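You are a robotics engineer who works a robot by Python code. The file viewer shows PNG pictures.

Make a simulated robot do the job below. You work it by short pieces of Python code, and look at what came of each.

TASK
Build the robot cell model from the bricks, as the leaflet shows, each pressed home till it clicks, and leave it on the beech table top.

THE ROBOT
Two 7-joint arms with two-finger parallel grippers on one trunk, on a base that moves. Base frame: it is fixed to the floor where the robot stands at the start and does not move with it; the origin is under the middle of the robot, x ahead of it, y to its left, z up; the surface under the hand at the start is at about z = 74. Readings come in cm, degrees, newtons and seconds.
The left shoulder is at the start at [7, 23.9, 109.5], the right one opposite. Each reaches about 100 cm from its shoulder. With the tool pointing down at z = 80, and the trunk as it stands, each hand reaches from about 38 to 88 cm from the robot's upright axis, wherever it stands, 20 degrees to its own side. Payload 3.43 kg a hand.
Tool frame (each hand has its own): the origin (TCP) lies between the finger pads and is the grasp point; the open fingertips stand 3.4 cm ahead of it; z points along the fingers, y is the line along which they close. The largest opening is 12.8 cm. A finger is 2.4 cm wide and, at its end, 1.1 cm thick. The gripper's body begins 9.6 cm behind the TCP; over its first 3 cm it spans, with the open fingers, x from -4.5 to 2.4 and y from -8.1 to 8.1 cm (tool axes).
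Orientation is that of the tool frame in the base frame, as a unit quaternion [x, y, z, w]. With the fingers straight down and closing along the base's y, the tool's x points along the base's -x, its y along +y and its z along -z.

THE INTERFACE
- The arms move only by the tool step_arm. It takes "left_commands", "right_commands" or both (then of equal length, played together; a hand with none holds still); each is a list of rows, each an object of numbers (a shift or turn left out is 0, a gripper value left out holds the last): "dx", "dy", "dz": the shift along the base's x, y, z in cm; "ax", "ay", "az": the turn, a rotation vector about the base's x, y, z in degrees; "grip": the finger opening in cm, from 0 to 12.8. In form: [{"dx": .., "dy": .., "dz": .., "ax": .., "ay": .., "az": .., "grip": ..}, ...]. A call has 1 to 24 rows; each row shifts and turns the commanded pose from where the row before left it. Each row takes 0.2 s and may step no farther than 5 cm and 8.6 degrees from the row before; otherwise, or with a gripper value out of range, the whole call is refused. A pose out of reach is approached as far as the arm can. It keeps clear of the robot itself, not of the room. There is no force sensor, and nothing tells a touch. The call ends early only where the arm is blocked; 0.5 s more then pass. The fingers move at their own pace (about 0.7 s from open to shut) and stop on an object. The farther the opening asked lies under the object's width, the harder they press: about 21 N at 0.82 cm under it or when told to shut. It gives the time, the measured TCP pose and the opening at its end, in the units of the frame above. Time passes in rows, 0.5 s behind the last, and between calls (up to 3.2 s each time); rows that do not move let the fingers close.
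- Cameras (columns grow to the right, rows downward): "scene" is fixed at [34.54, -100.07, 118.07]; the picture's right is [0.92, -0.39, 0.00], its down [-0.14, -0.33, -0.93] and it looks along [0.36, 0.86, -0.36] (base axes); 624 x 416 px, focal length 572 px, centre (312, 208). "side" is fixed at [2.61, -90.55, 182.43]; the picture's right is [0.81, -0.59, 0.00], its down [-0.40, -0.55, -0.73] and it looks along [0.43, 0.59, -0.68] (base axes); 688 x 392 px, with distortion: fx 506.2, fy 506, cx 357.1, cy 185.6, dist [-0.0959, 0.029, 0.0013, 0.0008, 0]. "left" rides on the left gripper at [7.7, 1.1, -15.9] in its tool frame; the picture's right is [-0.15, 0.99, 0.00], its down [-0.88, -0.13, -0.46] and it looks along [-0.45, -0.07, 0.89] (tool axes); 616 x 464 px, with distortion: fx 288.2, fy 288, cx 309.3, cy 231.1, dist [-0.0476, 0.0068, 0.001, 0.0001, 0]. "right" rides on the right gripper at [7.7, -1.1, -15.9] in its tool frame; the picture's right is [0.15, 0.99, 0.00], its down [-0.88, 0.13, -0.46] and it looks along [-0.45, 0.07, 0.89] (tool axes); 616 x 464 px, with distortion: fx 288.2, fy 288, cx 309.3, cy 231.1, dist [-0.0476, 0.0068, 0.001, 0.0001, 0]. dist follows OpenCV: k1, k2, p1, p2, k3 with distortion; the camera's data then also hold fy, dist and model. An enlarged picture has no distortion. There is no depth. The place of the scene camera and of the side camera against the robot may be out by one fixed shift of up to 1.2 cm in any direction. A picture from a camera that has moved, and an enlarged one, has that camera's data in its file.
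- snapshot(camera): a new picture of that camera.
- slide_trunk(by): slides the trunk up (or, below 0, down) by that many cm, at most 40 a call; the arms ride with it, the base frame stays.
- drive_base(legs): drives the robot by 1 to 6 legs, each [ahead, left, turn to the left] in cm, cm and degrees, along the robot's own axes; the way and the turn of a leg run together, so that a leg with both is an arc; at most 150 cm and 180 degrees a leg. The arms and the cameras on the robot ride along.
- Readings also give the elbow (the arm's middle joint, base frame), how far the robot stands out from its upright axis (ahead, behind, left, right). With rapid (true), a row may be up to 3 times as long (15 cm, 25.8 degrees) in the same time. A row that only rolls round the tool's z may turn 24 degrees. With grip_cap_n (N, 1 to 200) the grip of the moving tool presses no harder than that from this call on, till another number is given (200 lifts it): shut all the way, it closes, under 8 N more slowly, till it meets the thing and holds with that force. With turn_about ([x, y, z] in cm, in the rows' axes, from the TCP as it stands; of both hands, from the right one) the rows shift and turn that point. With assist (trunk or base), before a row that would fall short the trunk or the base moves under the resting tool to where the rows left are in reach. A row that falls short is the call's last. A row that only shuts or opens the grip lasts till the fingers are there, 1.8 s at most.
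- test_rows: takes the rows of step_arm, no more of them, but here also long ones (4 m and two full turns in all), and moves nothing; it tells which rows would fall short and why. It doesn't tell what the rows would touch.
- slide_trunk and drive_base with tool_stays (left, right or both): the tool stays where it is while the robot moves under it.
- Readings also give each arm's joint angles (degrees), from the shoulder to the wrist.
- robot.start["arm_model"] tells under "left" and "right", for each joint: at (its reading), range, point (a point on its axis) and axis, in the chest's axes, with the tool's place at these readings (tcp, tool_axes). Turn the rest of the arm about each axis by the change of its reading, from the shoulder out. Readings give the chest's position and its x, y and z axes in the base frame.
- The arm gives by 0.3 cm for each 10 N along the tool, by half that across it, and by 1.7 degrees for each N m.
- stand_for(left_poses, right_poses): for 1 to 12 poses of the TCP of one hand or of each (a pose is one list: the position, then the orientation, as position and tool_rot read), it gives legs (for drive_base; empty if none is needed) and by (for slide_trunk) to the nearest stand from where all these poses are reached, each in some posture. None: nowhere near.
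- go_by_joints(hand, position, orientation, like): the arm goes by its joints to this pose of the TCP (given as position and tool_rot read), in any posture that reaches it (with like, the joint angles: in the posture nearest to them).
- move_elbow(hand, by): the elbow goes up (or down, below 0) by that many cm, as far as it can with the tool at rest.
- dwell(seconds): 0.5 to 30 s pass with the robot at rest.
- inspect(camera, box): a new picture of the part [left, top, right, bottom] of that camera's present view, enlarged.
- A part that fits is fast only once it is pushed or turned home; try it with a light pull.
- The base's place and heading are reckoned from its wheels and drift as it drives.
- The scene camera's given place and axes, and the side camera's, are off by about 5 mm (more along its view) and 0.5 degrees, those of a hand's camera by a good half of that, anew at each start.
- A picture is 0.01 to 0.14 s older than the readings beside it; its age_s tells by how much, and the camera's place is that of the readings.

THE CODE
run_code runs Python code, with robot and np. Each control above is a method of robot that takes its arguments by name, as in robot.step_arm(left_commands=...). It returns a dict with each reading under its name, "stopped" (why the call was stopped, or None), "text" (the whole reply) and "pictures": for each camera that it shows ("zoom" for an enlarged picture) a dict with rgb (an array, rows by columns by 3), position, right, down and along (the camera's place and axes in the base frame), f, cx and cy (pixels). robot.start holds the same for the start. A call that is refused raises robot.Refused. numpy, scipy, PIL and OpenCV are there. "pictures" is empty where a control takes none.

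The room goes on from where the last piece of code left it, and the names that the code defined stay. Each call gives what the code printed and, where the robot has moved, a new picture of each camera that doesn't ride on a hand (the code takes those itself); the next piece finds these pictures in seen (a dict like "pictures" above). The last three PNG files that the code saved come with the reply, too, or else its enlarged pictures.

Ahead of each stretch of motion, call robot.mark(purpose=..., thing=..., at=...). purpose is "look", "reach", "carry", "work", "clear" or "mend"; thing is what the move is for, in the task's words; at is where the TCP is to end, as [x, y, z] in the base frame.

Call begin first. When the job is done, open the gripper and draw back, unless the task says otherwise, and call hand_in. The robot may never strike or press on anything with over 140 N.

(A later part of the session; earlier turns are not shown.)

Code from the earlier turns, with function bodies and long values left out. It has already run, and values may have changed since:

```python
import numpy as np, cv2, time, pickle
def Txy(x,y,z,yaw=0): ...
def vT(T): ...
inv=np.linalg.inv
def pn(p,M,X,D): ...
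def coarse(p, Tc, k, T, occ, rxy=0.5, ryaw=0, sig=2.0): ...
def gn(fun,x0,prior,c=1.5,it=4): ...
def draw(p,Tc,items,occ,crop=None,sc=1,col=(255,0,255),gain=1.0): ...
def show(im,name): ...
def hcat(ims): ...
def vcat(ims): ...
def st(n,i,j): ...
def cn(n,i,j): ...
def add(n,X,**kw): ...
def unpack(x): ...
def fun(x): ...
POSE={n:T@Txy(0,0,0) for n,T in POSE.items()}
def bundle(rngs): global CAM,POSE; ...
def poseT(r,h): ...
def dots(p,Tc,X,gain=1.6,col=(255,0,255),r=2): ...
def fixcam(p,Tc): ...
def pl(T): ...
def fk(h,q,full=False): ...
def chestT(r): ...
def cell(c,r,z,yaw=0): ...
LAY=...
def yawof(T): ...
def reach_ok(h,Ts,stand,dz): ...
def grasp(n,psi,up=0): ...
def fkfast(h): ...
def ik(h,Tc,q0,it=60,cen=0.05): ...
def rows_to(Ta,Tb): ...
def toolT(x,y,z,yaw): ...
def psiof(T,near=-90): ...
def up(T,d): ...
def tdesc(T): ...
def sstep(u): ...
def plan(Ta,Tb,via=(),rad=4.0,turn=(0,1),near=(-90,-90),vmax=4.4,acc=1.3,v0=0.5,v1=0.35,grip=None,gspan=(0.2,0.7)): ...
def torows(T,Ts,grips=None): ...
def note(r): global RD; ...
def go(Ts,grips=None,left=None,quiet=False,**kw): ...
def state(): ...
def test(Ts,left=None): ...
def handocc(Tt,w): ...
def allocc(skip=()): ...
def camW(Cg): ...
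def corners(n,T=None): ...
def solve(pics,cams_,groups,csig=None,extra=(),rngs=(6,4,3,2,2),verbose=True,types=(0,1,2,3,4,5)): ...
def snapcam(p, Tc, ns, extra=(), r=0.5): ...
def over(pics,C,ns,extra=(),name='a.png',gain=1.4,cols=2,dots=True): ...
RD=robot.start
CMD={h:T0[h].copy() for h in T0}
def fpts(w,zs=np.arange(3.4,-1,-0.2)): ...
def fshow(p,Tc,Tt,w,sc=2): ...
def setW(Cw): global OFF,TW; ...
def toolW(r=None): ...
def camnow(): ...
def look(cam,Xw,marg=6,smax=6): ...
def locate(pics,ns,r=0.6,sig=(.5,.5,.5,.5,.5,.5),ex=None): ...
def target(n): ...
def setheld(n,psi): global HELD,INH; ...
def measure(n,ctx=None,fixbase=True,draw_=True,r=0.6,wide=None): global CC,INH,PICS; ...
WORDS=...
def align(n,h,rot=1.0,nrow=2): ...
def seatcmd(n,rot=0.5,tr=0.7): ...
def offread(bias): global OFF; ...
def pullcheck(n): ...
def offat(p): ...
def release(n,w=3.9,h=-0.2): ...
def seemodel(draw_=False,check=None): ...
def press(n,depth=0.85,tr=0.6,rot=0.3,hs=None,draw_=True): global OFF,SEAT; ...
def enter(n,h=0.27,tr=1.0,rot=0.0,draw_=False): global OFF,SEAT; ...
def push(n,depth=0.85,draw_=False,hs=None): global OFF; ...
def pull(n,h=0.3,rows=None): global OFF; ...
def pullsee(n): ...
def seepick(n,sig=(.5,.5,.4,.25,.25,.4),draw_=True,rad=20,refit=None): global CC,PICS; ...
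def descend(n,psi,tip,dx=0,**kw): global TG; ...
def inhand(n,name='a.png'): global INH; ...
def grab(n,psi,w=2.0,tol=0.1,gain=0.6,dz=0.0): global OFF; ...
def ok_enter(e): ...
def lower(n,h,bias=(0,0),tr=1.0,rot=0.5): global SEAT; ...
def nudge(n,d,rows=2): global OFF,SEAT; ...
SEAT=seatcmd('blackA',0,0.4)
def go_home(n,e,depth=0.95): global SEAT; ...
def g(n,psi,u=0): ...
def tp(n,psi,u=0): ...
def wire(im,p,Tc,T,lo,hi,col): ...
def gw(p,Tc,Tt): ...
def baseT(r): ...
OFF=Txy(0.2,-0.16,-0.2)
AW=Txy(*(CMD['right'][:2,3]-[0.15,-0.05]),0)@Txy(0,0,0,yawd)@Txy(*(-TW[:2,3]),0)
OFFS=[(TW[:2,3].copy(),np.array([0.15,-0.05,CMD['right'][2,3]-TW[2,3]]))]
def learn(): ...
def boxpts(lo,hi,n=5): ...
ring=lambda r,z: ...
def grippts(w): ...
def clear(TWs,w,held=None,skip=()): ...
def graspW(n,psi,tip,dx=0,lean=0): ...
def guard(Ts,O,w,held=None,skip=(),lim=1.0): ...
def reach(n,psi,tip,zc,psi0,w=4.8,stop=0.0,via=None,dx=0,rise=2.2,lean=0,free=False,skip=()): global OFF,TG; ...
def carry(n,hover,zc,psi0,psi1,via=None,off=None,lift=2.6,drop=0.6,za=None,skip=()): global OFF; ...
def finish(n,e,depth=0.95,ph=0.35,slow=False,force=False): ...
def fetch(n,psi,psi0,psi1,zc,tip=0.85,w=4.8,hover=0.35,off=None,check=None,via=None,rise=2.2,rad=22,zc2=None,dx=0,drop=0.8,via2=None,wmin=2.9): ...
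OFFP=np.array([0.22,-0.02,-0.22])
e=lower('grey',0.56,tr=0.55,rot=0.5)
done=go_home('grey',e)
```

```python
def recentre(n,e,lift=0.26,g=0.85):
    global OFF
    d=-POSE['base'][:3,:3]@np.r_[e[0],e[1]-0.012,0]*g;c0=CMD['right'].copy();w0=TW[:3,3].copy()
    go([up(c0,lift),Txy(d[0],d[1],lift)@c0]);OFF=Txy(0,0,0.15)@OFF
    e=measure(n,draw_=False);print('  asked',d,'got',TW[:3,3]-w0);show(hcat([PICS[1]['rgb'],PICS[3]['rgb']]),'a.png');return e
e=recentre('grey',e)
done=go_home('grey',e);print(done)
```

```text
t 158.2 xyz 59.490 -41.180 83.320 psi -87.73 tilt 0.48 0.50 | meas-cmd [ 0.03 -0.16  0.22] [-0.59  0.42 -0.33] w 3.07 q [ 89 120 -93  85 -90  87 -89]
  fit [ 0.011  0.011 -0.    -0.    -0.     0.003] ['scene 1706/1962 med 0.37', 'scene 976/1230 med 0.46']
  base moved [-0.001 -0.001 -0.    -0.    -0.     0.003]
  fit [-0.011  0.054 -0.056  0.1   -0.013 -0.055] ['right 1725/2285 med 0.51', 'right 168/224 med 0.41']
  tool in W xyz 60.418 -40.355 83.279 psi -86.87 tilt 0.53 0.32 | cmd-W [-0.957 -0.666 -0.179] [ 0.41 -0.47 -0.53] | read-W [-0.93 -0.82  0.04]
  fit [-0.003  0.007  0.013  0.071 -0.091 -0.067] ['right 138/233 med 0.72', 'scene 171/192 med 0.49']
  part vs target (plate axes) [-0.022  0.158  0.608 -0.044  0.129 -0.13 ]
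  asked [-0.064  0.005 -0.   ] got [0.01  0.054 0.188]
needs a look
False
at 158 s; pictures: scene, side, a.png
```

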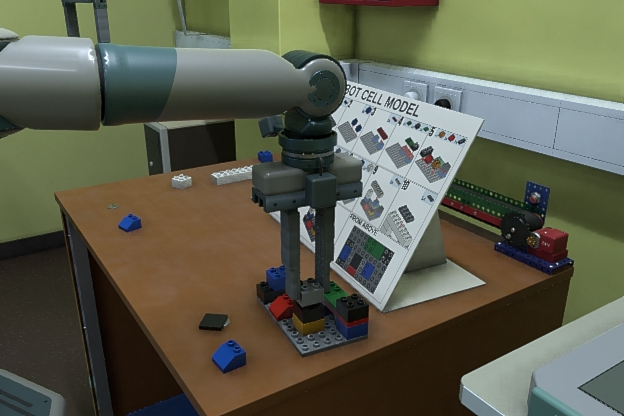

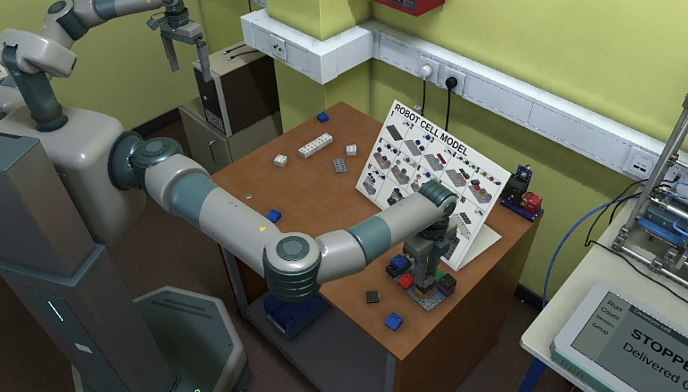

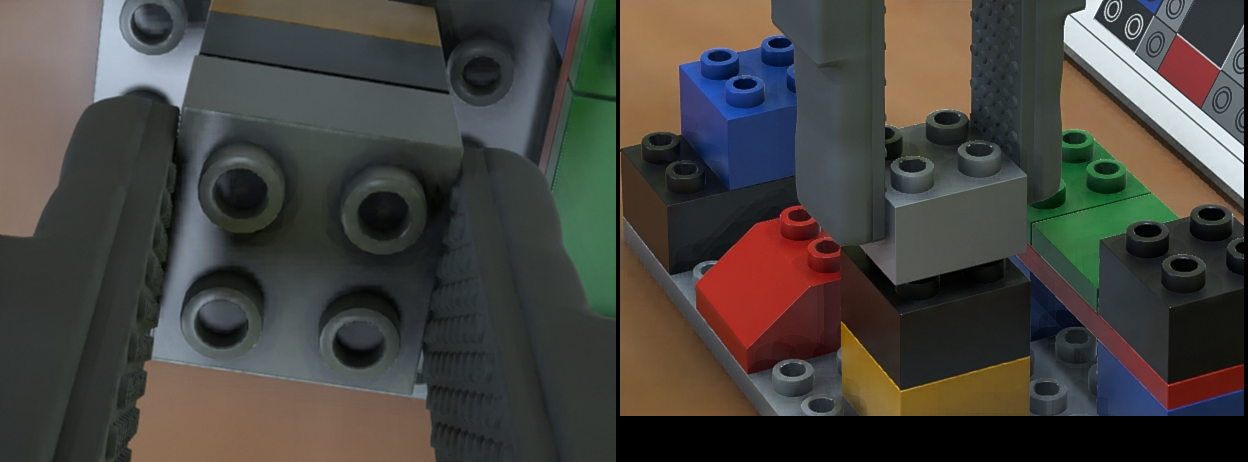

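```python
def err(n):
    e=vT(inv(target(n))@POSE[n]);e[:3]=LAY[n][:3,:3]@e[:3];e[3:]=LAY[n][:3,:3]@e[3:];return e
e=lower('grey',0.52,tr=0.85,rot=0);learn();print(OFFS[-1])
done=go_home('grey',err('grey'));print(done)
```

```text
t 158.9 xyz 59.680 -41.240 83.380 psi -87.73 tilt 0.48 0.50 | meas-cmd [ 0.19 -0.09  0.37] [-0.59  0.42 -0.33] w 3.07 q [ 89 120 -93  85 -90  86 -90]
  fit [ 0.015  0.014 -0.    -0.    -0.    -0.001] ['scene 1711/1957 med 0.37', 'scene 994/1234 med 0.44']
  base moved [ 0.001  0.001 -0.    -0.    -0.    -0.001]
  fit [ 0.023  0.002 -0.047  0.035 -0.028  0.015] ['right 1734/2296 med 0.50', 'right 160/211 med 0.53']
  tool in W xyz 60.413 -40.518 83.235 psi -86.90 tilt 0.56 0.29 | cmd-W [-0.923 -0.633 -0.223] [ 0.38 -0.5  -0.5 ] | read-W [-0.73 -0.72  0.15]
  fit [-0.004  0.002  0.004 -0.043  0.045 -0.204] ['right 144/235 med 0.67', 'scene 171/193 med 0.42']
  part vs target (plate axes) [-0.042 -0.002  0.567 -0.055  0.198 -0.36 ]
  asked [ 0.029 -0.129 -0.088] got [-0.006 -0.163 -0.044]
(array([ 60.413, -40.518]), array([ 0.134, -0.031, -0.223]))
t 160.5 xyz 59.570 -41.290 82.670 psi -88.06 tilt 0.07 0.57 | meas-cmd [ 0.05 -0.15  1.18] [-0.66  0.01 -0.66] w 3.07 q [ 89 120 -94  84 -90  85 -90]
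  fit [ 0.028  0.017 -0.    -0.    -0.    -0.109] ['scene 1693/1916 med 0.38', 'scene 990/1232 med 0.44']
  base moved [-0.033  0.007 -0.    -0.    -0.    -0.109]
  fit [-0.044 -0.043  0.017 -0.339 -0.139  0.46 ] ['right 1705/2289 med 0.48', 'right 170/227 med 0.56']
  tool in W xyz 60.402 -40.472 82.673 psi -87.01 tilt 0.21 0.54 | cmd-W [-0.878 -0.673 -1.179] [ 0.63 -0.15 -0.39] | read-W [-0.83 -0.82 -0.  ]
  fit [ 0.    -0.015 -0.004 -0.129  0.181  0.301] ['right 155/232 med 0.54', 'scene 172/193 med 0.38']
  part vs target (plate axes) [ 0.013  0.     0.002 -0.453  0.042 -0.061]
  slip [ 0.   -0.01 -0.   -0.13  0.18  0.3 ]
t 161.6 xyz 59.550 -41.210 82.950 psi -87.25 tilt 0.32 0.17 | meas-cmd [ 0.03 -0.07  0.16] [-0.26  0.26  0.15] w 3.07 q [ 89 120 -94  85 -89  86 -90]
  fit [ 0.005 -0.002 -0.002  0.154  0.252  0.089] ['scene 162/193 med 0.38']
  PULL: model lifted under the part by 0.291, part above its seat -0.002 [-0.09  0.08  0.29  0.28  0.01  0.47]
True
at 162 s; pictures: scene, side, a.png, b.png
```

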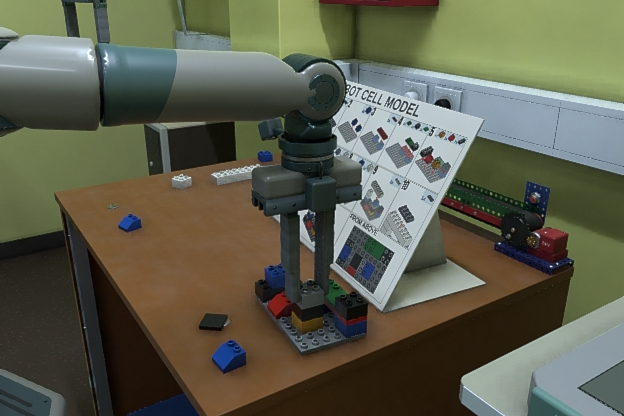

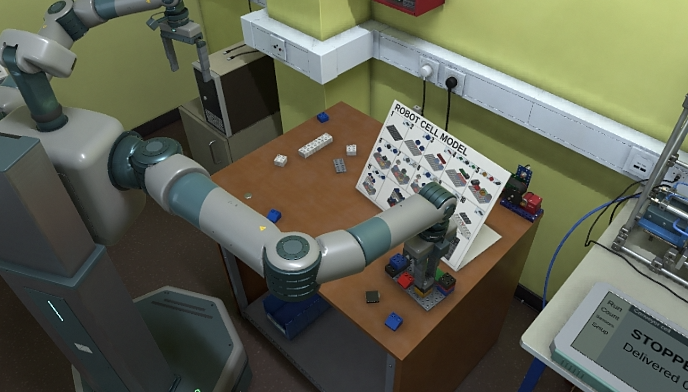

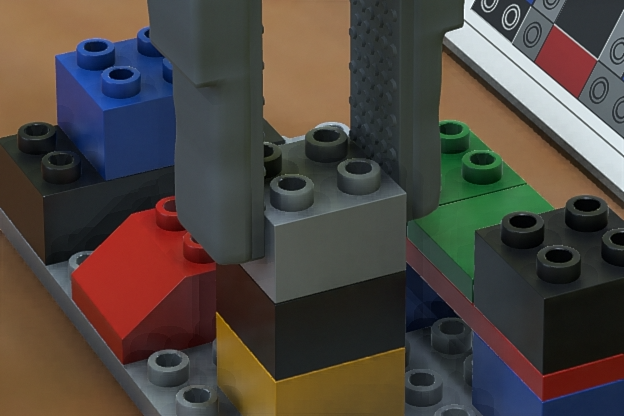

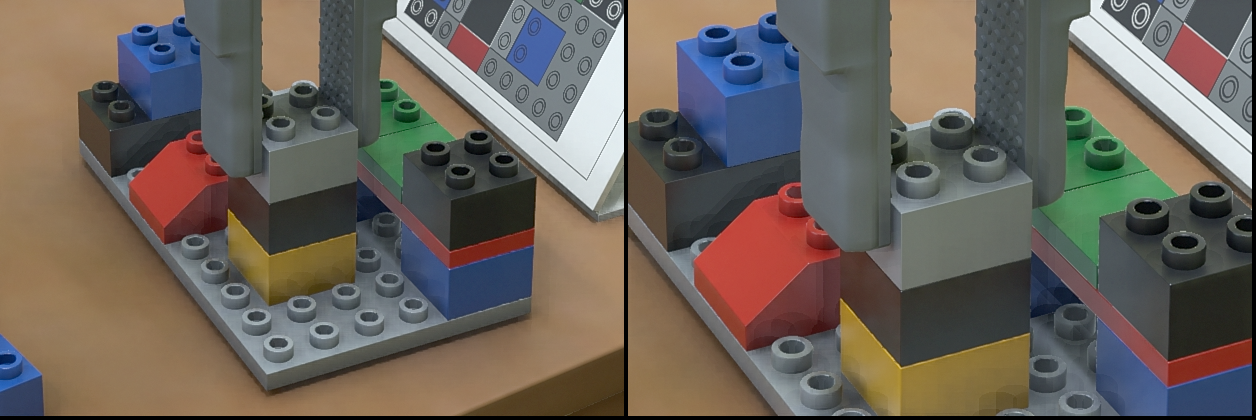

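```python
def carry(n,hover,zc,psi0,psi1,via=None,off=None,lift=2.6,drop=0.6,za=None,skip=(),first=None):
    global OFF
    Tw=up(target(n),0.43+hover)@inv(INH);O=Txy(*off)@AW
    Tb=O@Tw;Ta=CMD['right'];a=Ta[:3,3];b=Tb[:3,3]
    za=za or a[2]+6;zb=max(zc,b[2]+drop+2.0);v=[np.r_[a[:2],za]]+([np.r_[q[:2],q[2] if len(q)>2 else 0.5*(za+zb)] for q in via] if via else [])+[np.r_[b[:2],zb]]
    rad=[(za-a[2]-1.0,7)]+[14]*(len(v)-2)+[(7,zb-b[2]-drop)]
    Ts=plan(Ta,Tb,via=v,rad=rad,turn=(lift,drop+1.0),near=(psi0,psi1),v1=0.1,acc=0.85)
    guard(Ts,O,3.1,held=n,skip=skip)
    robot.mark(purpose='carry',thing=WORDS[n],at=[float(v) for v in (O@target(n)@inv(INH))[:3,3]])
    go(Ts);OFF=O
OFFP=np.array([0.2,-0.03,-0.2])
release('grey',h=-0.1)
e=fetch('whiteA',-56.3,-87,-87,87,check='grey',zc2=86)
print(CMD['right'][:3,3]-(AW@TW)[:3,3])
```

```text
rows 18 {'duct': 25.66, 'leaf': 10.5, 'parts': (3.5, 'white8')}
t 166.8 xyz 57.100 25.080 78.550 psi -57.49 tilt 0.02 0.51 | meas-cmd [ 0.09 -0.24  0.31] [-0.51  0.02 -0.23] w 4.78 q [ 81  58 -91 116 -98  86 -25]
  base moved [-0.099  0.129  0.628] xyz 61.701 -37.157 74.048 yaw 3.21 tilt(nx,ny) -0.00 0.00
  fit [ 0.005 -0.003  0.002  0.169  0.126  0.112] ['scene 241/265 med 0.30', 'scene 252/265 med 0.27']
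  fit [ 0.008  0.023 -0.191 -0.188 -0.051  0.166] ['right 181/254 med 0.42', 'right 179/254 med 0.42']
  tool in W xyz 56.788 25.862 78.473 psi -56.52 tilt -0.15 0.12 | cmd-W [ 0.217 -0.547 -0.23 ] [ 0.12  0.15 -0.73] | read-W [ 0.31 -0.78  0.08]
  fit [-0.     0.     0.     0.    -0.     0.005] ['right 181/254 med 0.42', 'right 179/254 med 0.41', 'scene 159/200 med 0.35']
   whiteA xyz 56.830 25.948 74.048 yaw 33.65 tilt(nx,ny) 0.00 -0.00
  used ['whiteA'] | tool vs grasp (tool axes) [-0.05 -0.08 -0.17 -0.06 -0.18  0.17]
t 167.3 xyz 57.140 25.100 78.520 psi -57.49 tilt 0.06 0.36 | meas-cmd [ 0.13 -0.22  0.28] [-0.36  0.06 -0.23] w 3.05 q [ 81  57 -90 116 -98  86 -25]
  held whiteA tool psi at target -86.8
  fit [ 0.011  0.01   0.005  0.218 -0.23   0.195] ['right 170/229 med 0.35']
  in hand [ 0.085 -0.031  4.405  0.056  0.399 -0.194] tips above bottom 1.00
  rows 19 {'duct': 25.69, 'leaf': 10.75, 'parts': (0.38, 'blueC')}
t 171.7 xyz 59.090 -31.670 83.680 psi -87.73 tilt 0.31 0.82 | meas-cmd [ 0.02 -0.14  0.17] [-0.42  0.38  0.15] w 3.05 q [ 88 120 -93 100 -91  86 -73]
  fit [ 0.026  0.021 -0.     0.     0.    -0.006] ['scene 2088/2421 med 0.39', 'scene 566/704 med 0.43']
  base moved [ 0.004  0.001 -0.     0.     0.    -0.006]
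  fit [ 0.017 -0.037  0.076 -0.353 -0.076 -0.173] ['right 988/1190 med 0.40', 'right 248/347 med 0.58']
  tool in W xyz 59.801 -30.926 83.619 psi -86.86 tilt -0.01 0.77 | cmd-W [-0.733 -0.606 -0.106] [ 0.38 -0.08 -1.02] | read-W [-0.71 -0.74  0.06]
  fit [-0.    -0.007 -0.03   0.205  0.117  0.088] ['right 161/230 med 0.41', 'scene 174/195 med 0.46']
  part vs target (plate axes) [ 0.014 -0.055  0.655 -0.166  0.21   0.212]
[ 0.174 -0.013 -0.106]
at 172 s; pictures: scene, side, a.png
```

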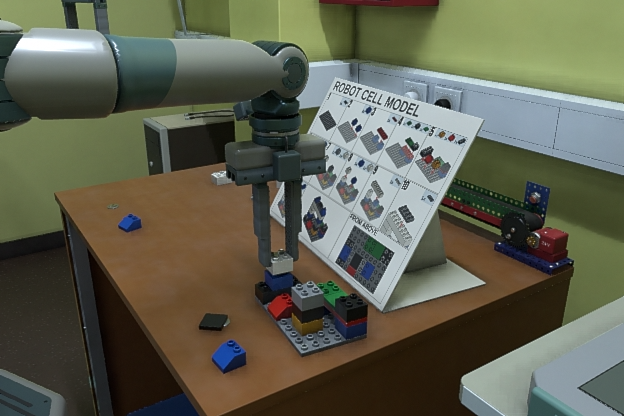

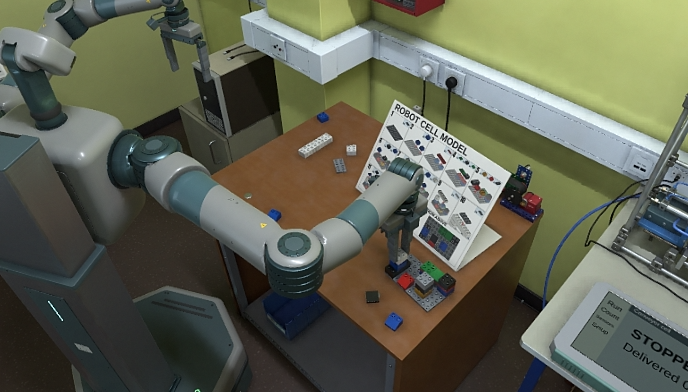

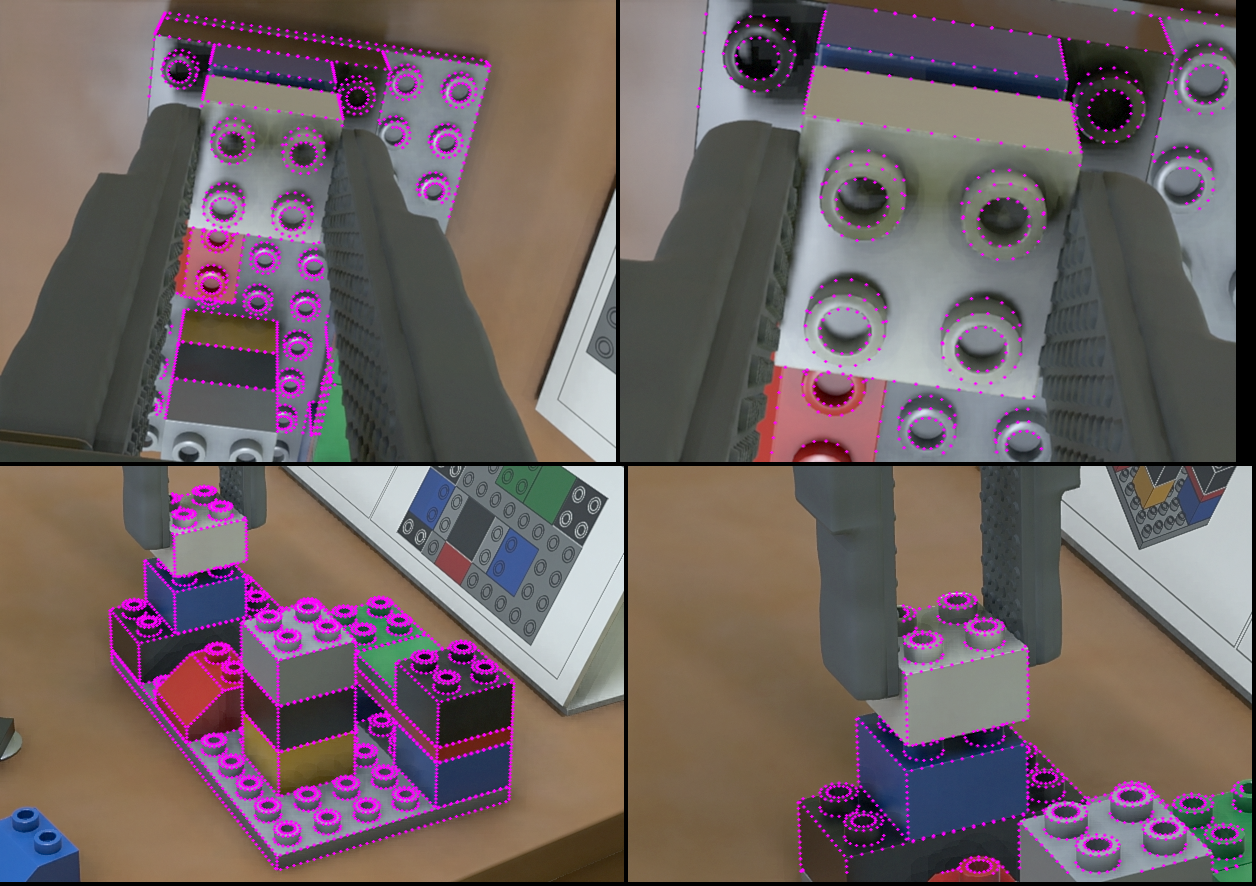

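```python
e=enter('whiteA',tr=0.5,h=0.25)
done=finish('whiteA',e);print(done)
```

```text
t 172.7 xyz 59.260 -31.700 83.520 psi -87.89 tilt 0.31 0.82 | meas-cmd [ 0.2  -0.2   0.41] [-0.42  0.38 -0.01] w 3.05 q [ 88 120 -93 100 -91  86 -73]
  fit [ 0.004 -0.007 -0.     0.     0.    -0.119] ['scene 2083/2379 med 0.39', 'scene 568/689 med 0.42']
  base moved [ 0.026 -0.038 -0.     0.     0.    -0.119]
  fit [ 0.006  0.024 -0.113  0.009 -0.107  0.046] ['right 914/1102 med 0.41', 'right 241/356 med 0.68']
  tool in W xyz 59.825 -30.883 83.325 psi -86.95 tilt 0.07 0.78 | cmd-W [-0.764 -0.618 -0.217] [ 0.38 -0.15 -0.93] | read-W [-0.57 -0.82  0.19]
  fit [-0.002  0.005  0.012  0.128 -0.028 -0.016] ['right 163/230 med 0.45', 'scene 176/195 med 0.39']
  part vs target (plate axes) [-0.007  0.026  0.374 -0.041  0.257  0.225]
  asked [-0.007  0.031 -0.405] got [ 0.024  0.043 -0.294]
t 173.8 xyz 59.110 -31.730 83.040 psi -87.89 tilt 0.06 0.89 | meas-cmd [ 0.05 -0.23  1.13] [-0.5   0.14 -0.01] w 3.05 q [ 88 120 -93 100 -91  85 -73]
  fit [-0.02  -0.017 -0.     0.     0.     0.003] ['scene 2060/2366 med 0.40', 'scene 570/686 med 0.39']
  base moved [ 0.001  0.002 -0.     0.     0.     0.003]
  fit [ 0.007 -0.011  0.038  0.005 -0.003 -0.2  ] ['right 928/1092 med 0.41', 'right 248/336 med 0.55']
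  tool in W xyz 59.812 -30.887 82.963 psi -87.00 tilt -0.09 0.74 | cmd-W [-0.75  -0.613 -1.055] [ 0.34  0.01 -0.88] | read-W [-0.7  -0.84  0.08]
  fit [ 0.003 -0.003 -0.007 -0.136 -0.062 -0.039] ['right 148/229 med 0.45', 'scene 179/196 med 0.35']
  part vs target (plate axes) [-0.007  0.019  0.004 -0.145  0.033  0.134]
  slip [ 0.   -0.   -0.01 -0.14 -0.06 -0.04]
t 174.7 xyz 59.260 -31.530 83.380 psi -87.65 tilt 0.31 0.66 | meas-cmd [ 0.2  -0.03  0.17] [-0.26  0.38  0.23] w 3.05 q [ 88 120 -92 100 -90  86 -73]
  fit [-0.002  0.001  0.01  -0.045 -0.091 -0.013] ['scene 175/195 med 0.41']
  PULL: model lifted under the part by 0.391, part above its seat 0.010 [0.02 0.05 0.39 0.16 0.26 0.11]
True
at 175 s; pictures: scene, side, a.png, b.png
```

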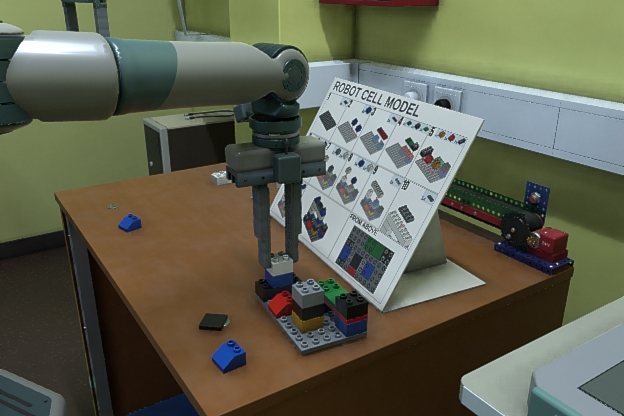

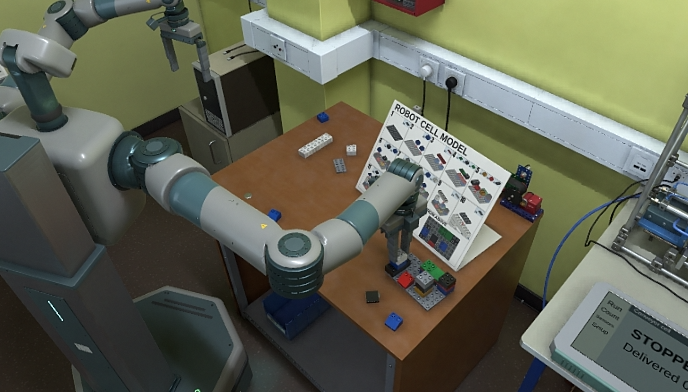

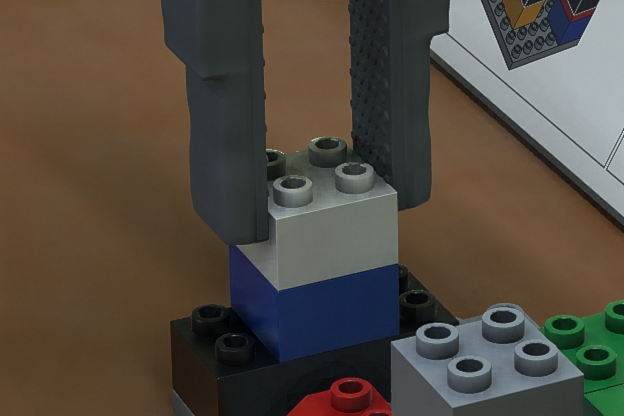

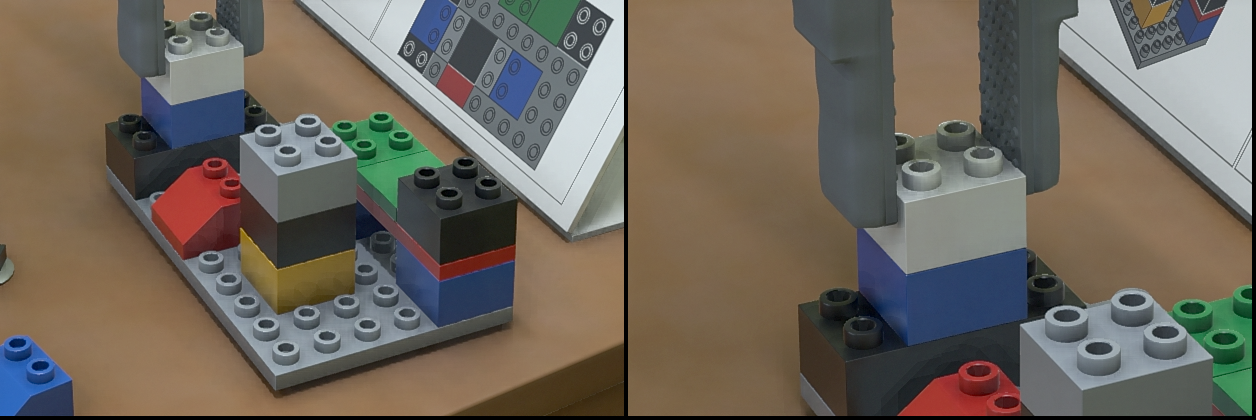

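```python
release('whiteA',h=-0.15)
def plan_(*a,**k):
    k.setdefault('acc',1.0);return _plan(*a,**k)
if '_plan' not in globals(): _plan=plan
plan=plan_
reach('blueD',-92,0.9,87,-87,w=4.6,via=[(65,6)],lean=10)
seemodel(check='whiteA');seepick('blueD',rad=20,refit=[.2,.2,.001,.001,.001,2])
print(clear([TW],4.6,skip=['blueD']))
a=look('side',np.array([[70,30,74],[92,48,105.]]));show(a['rgb'],'b.png')
```

```text
rows 20 {'duct': 2.02, 'leaf': 4.87, 'parts': (4.6, 'blueC')}
t 181.2 xyz 81.750 36.240 78.530 psi -92.68 tilt -0.07 -9.85 | meas-cmd [ 0.11 -0.13  0.52] [-0.09  0.4   0.06] w 4.56 q [ 82  37 -86  53 -89  77 -34]
  base moved [ 0.087  0.03  -0.091] xyz 61.819 -37.155 74.048 yaw 3.00 tilt(nx,ny) -0.00 0.00
  fit [ 0.    -0.     0.009 -0.27  -0.147  0.086] ['scene 253/262 med 0.27', 'scene 255/262 med 0.28']
  fit [-0.017 -0.006 -0.016 -0.01  -0.193  0.449] ['right 194/251 med 0.36', 'right 194/251 med 0.35']
  tool in W xyz 81.238 37.381 78.310 psi -92.30 tilt -0.35 -9.94 | cmd-W [ 0.406 -1.008 -0.297] [ 0.   -0.05 -0.41] | read-W [ 0.51 -1.14  0.22]
  fit [ 0.     0.    -0.     0.    -0.     0.034] ['right 192/251 med 0.36', 'right 195/251 med 0.35', 'scene 196/238 med 0.36']
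   blueD xyz 81.262 37.996 74.048 yaw -1.78 tilt(nx,ny) -0.00 -0.00
  used ['blueD'] | tool vs grasp (tool axes) [-0.02 -0.   -0.02 -0.03 -0.01  0.49]
{'duct': 1.96, 'leaf': 25.33, 'parts': (7.93, 'white8')}
at 181 s; pictures: scene, side, a.png, b.png
```

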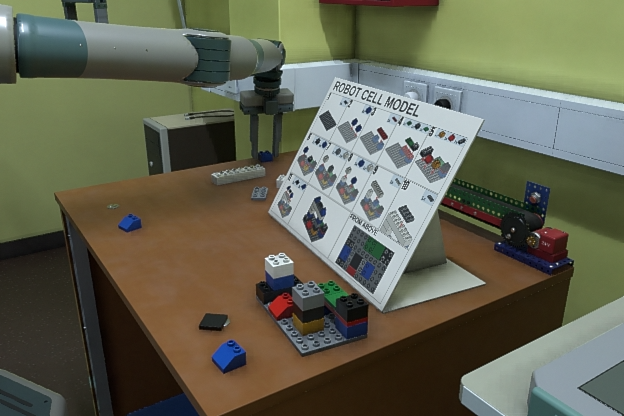

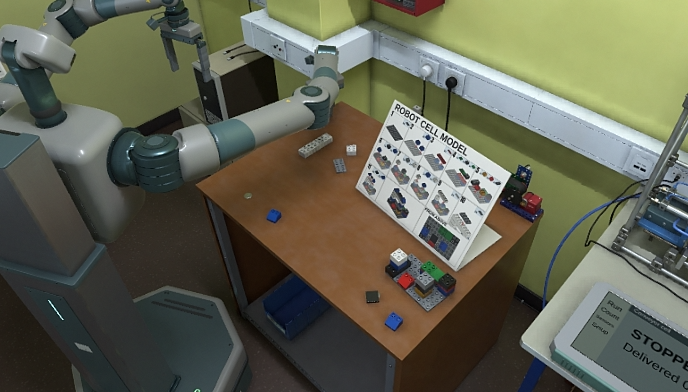

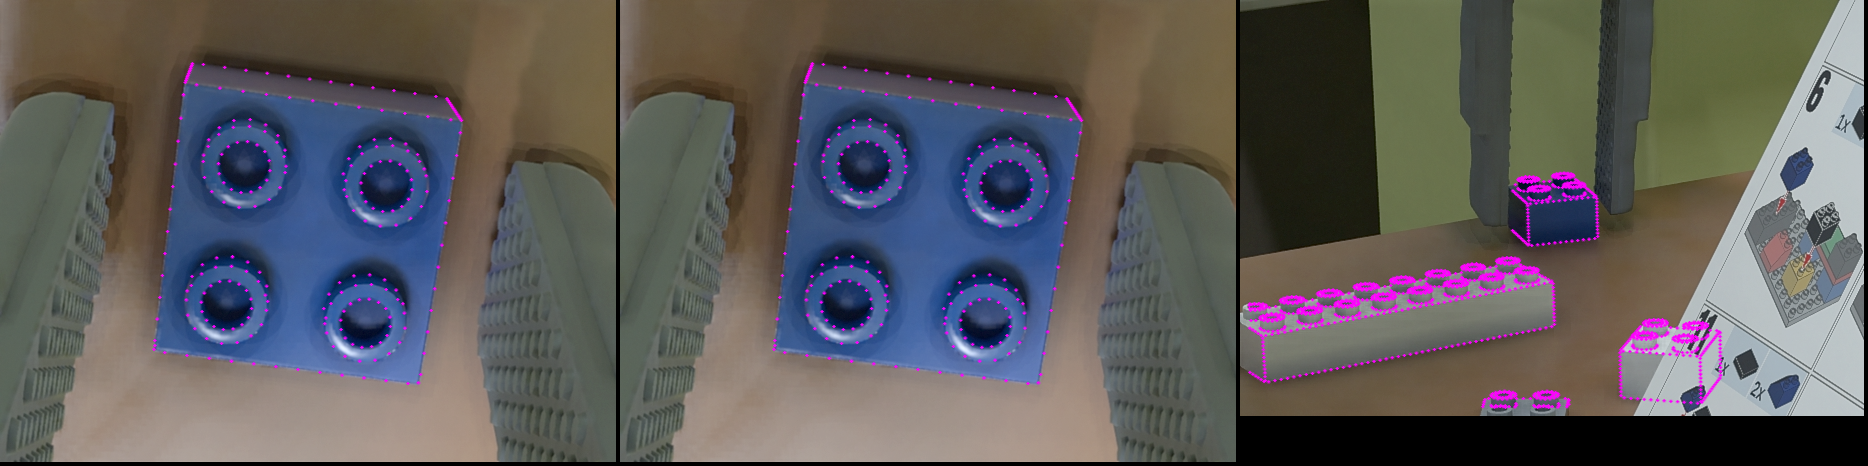

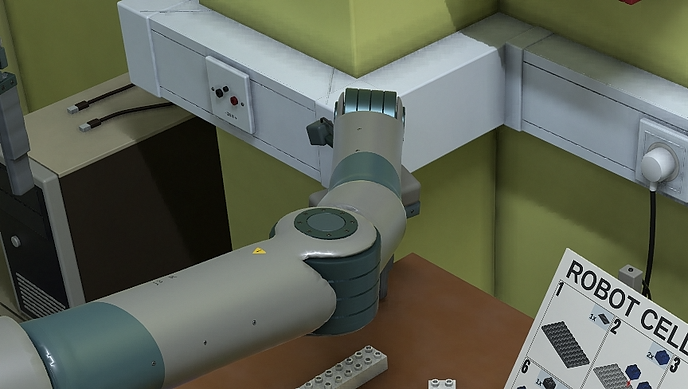

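```python
grab('blueD',-87,tol=0.25);inhand('blueD',name=None)
carry('blueD',0.4,88.5,-92,-87,via=[(65,6)],off=np.array([0.16,-0.02,-0.16]),drop=0.8)
e=measure('blueD');print(CMD['right'][:3,3]-(AW@TW)[:3,3])
```

```text
t 181.8 xyz 81.720 36.240 78.450 psi -92.68 tilt 0.09 -9.85 | meas-cmd [ 0.08 -0.13  0.44] [-0.09  0.56  0.08] w 3.05 q [ 82  37 -86  53 -89  77 -34]
  held blueD tool psi at target -87.0
  fit [ 0.011 -0.012 -0.012 -0.097 -0.402  0.046] ['right 174/228 med 0.35']
  in hand [ -0.108  -0.026   4.306  -0.11  -10.091  -0.082] tips above bottom 0.91
  rows 25 {'duct': 2.01, 'leaf': 5.57, 'parts': (0.43, 'grey')}
t 188.5 xyz 59.920 -41.770 85.810 psi -88.05 tilt 0.89 -9.76 | meas-cmd [ 0.37 -0.07  0.43] [-0.27  0.43 -0.03] w 3.05 q [ 85 119 -90  74 -77  88 -98]
  fit [-0.024 -0.017  0.     0.    -0.    -0.023] ['scene 2000/2296 med 0.39', 'scene 961/1172 med 0.47']
  base moved [-0.002  0.004  0.     0.    -0.    -0.023]
  fit [-0.007  0.082 -0.127 -0.011 -0.422 -0.   ] ['right 1858/2373 med 0.46', 'right 317/458 med 0.50']
  tool in W xyz 60.798 -41.006 85.683 psi -87.24 tilt 0.99 -9.93 | cmd-W [-1.247 -0.695 -0.307] [ 0.09 -0.4  -0.78] | read-W [-0.88 -0.76  0.13]
  fit [ 0.005 -0.001  0.012 -0.027 -0.12  -0.017] ['right 155/228 med 0.58', 'scene 150/168 med 0.39']
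  part vs target (plate axes) [ 0.326  0.045  0.989 -0.095  0.279 -0.116]
[-0.183 -0.088 -0.307]
at 188 s; pictures: scene, side, a.png
```

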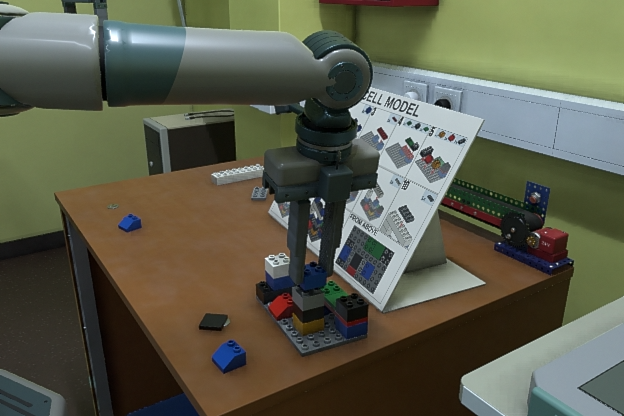

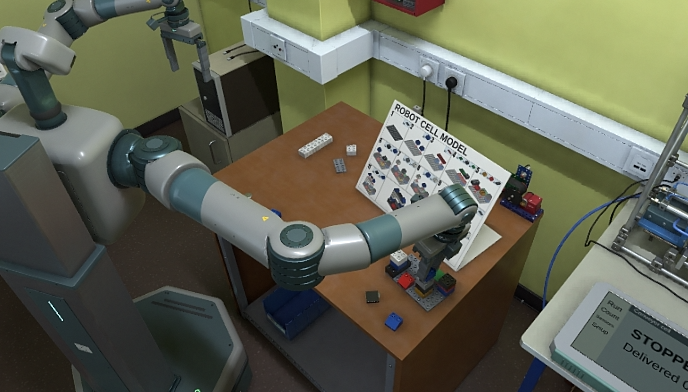

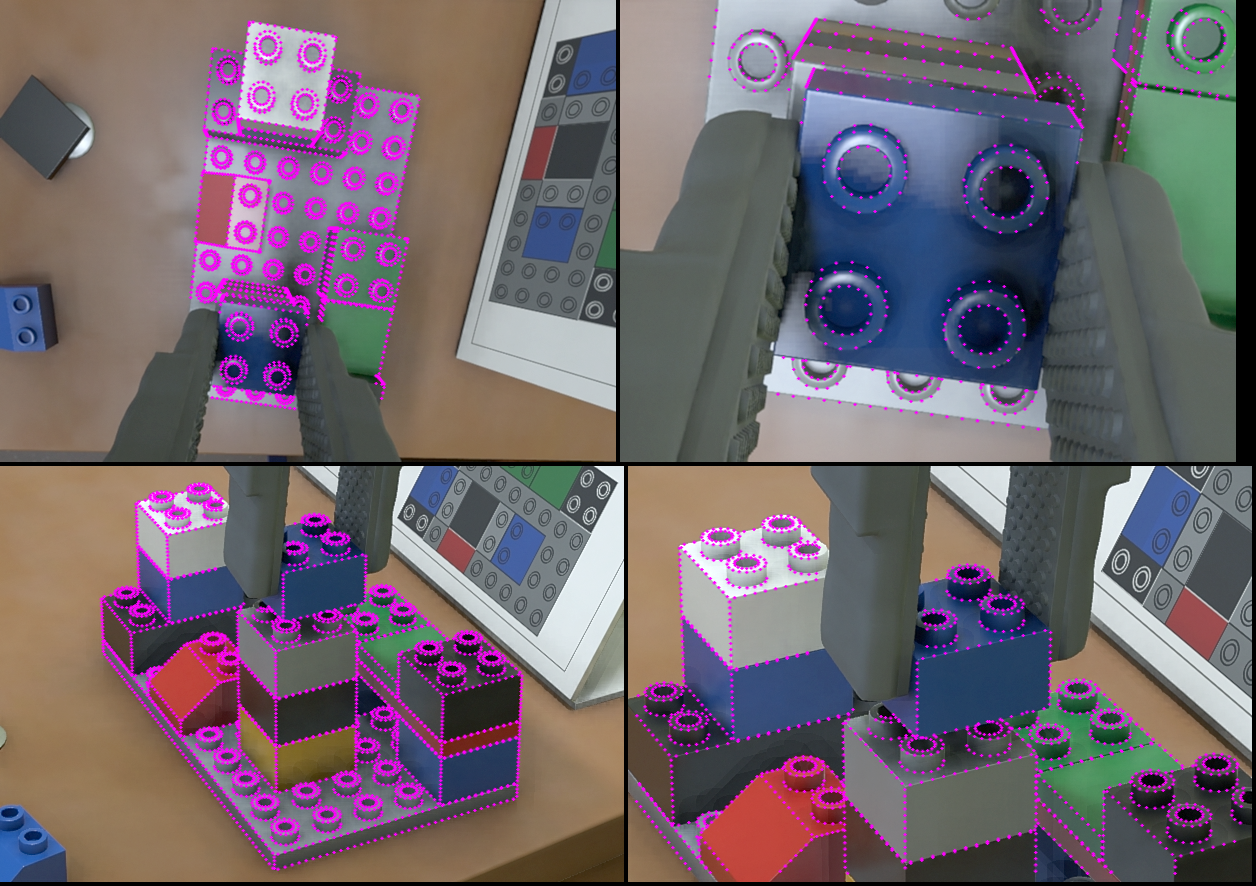

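```python
e=lower('blueD',0.62,tr=0.5,rot=0.3);print(CMD['right'][:3,3]-(AW@TW)[:3,3])
```

```text
t 189.7 xyz 59.500 -41.860 85.460 psi -88.05 tilt 0.89 -9.76 | meas-cmd [ 0.11 -0.13  0.45] [-0.3   0.52 -0.06] w 3.05 q [ 88 119 -92  75 -78  88 -98]
  fit [ 0.031  0.028  0.     0.    -0.    -0.009] ['scene 2010/2265 med 0.39', 'scene 934/1147 med 0.50']
  base moved [-0.002 -0.002  0.     0.    -0.    -0.009]
  fit [ 0.022 -0.023 -0.008  0.015 -0.053  0.006] ['right 1794/2330 med 0.46', 'right 296/409 med 0.47']
  tool in W xyz 60.415 -41.040 85.317 psi -87.22 tilt 0.97 -9.97 | cmd-W [-1.026 -0.691 -0.31 ] [ 0.08 -0.45 -0.75] | read-W [-0.92 -0.82  0.14]
  fit [-0.     0.003 -0.002  0.106  0.043  0.051] ['right 173/228 med 0.48', 'scene 152/168 med 0.39']
  part vs target (plate axes) [-0.053  0.039  0.621  0.048  0.289 -0.041]
  asked [-0.161 -0.03  -0.37 ] got [-0.382 -0.034 -0.367]
[ 0.039 -0.09  -0.31 ]
at 190 s; pictures: scene, side, a.png
```

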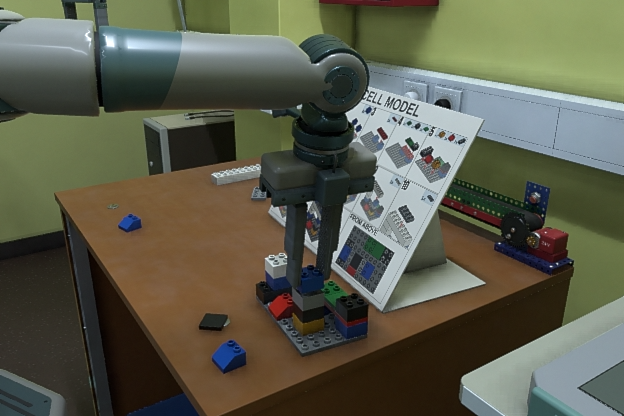

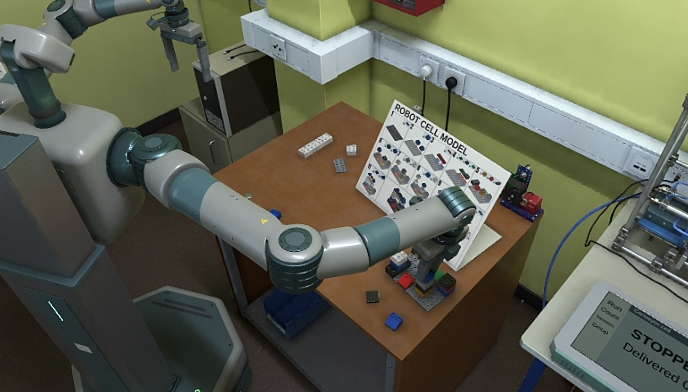

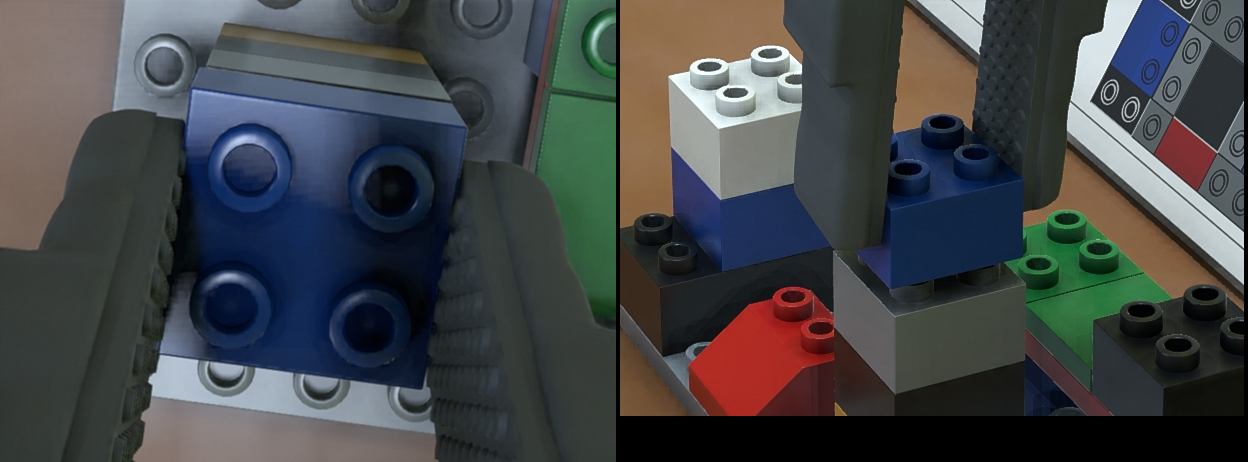

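```python
e=enter('blueD',tr=1.15,h=0.29)
done=finish('blueD',e,depth=0.85,ph=0.4);print(done)
```

```text
t 190.4 xyz 59.640 -42.020 85.250 psi -88.05 tilt 0.89 -9.76 | meas-cmd [ 0.18 -0.25  0.57] [-0.3   0.52 -0.06] w 3.05 q [ 88 119 -92  75 -78  88 -99]
  fit [-0.018 -0.018 -0.     0.    -0.     0.007] ['scene 1968/2194 med 0.37', 'scene 914/1111 med 0.46']
  base moved [ 0.003  0.002 -0.     0.    -0.     0.007]
  fit [ 0.023  0.068 -0.111  0.033 -0.042 -0.002] ['right 1812/2350 med 0.47', 'right 282/408 med 0.50']
  tool in W xyz 60.409 -41.143 85.113 psi -87.24 tilt 1.01 -10.00 | cmd-W [-0.951 -0.63  -0.437] [ 0.05 -0.49 -0.75] | read-W [-0.77 -0.88  0.14]
  fit [ 0.001 -0.     0.008 -0.016 -0.039 -0.075] ['right 169/228 med 0.49', 'scene 152/168 med 0.32']
  part vs target (plate axes) [-0.071 -0.063  0.425  0.059  0.294 -0.133]
  asked [ 0.068 -0.042 -0.33 ] got [-0.007 -0.103 -0.204]
NOT CENTRED
False
at 190 s; pictures: scene, side, a.png
```

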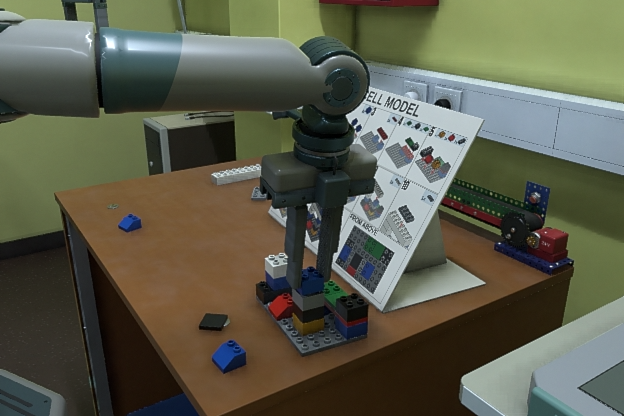

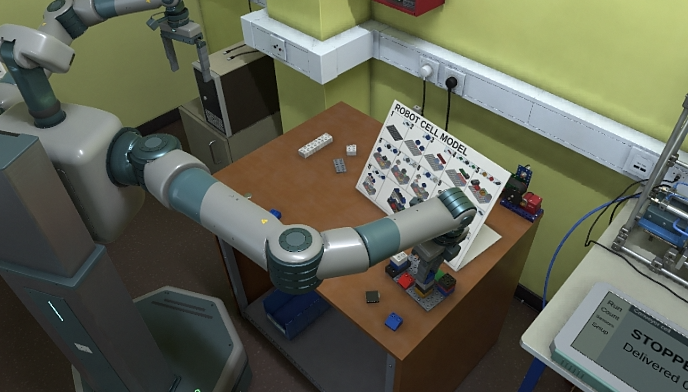

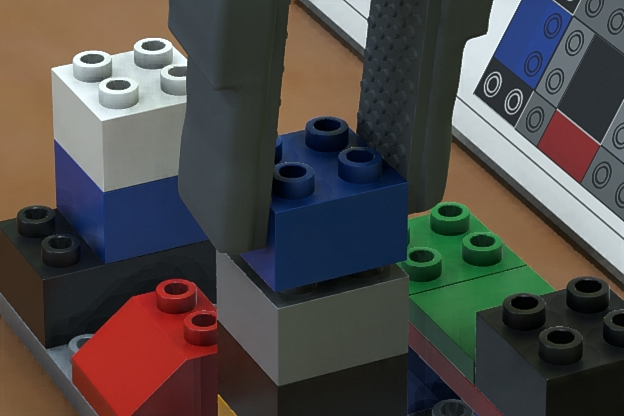

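```python
e=recentre('blueD',err('blueD'),lift=0.22,g=0.75)
def go_home(n,e,depth=0.95):
    global SEAT
    if np.abs(e[:2]-[0,0.008]).max()<0.05 and e[2]<0.7:
        SEAT=seatcmd(n,0,0.6);return finish(n,e,depth=depth,slow=True,force=True)
    if e[2]>0.47 and np.abs(e[:2]).max()<0.13:
        e=enter(n,tr=0.7,h=0.27);return finish(n,e,depth=depth)
    print('needs a look');return False
done=go_home('blueD',err('blueD'),depth=0.9);print(done)
```

```text
t 191.2 xyz 59.610 -42.110 85.310 psi -88.05 tilt 0.97 -9.68 | meas-cmd [ 0.1  -0.4   0.41] [-0.39  0.6  -0.05] w 3.05 q [ 88 119 -92  74 -78  88 -99]
  fit [ 0.031  0.027  0.     0.    -0.    -0.01 ] ['scene 1952/2222 med 0.39', 'scene 916/1119 med 0.48']
  base moved [-0.004 -0.004  0.     0.    -0.    -0.01 ]
  fit [-0.009 -0.044  0.004 -0.033 -0.059  0.022] ['right 1830/2355 med 0.46', 'right 281/399 med 0.50']
  tool in W xyz 60.486 -41.213 85.165 psi -87.28 tilt 1.05 -9.96 | cmd-W [-0.978 -0.501 -0.269] [ 0.1  -0.54 -0.71] | read-W [-0.88 -0.9   0.15]
  fit [-0.002  0.001 -0.01   0.046  0.074  0.122] ['right 170/228 med 0.46', 'scene 148/168 med 0.37']
  part vs target (plate axes) [ 0.002 -0.136  0.466  0.066  0.413 -0.039]
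  asked [0.05  0.059 0.   ] got [ 0.077 -0.07   0.052]
needs a look
False
at 191 s; pictures: scene, side, a.png
```

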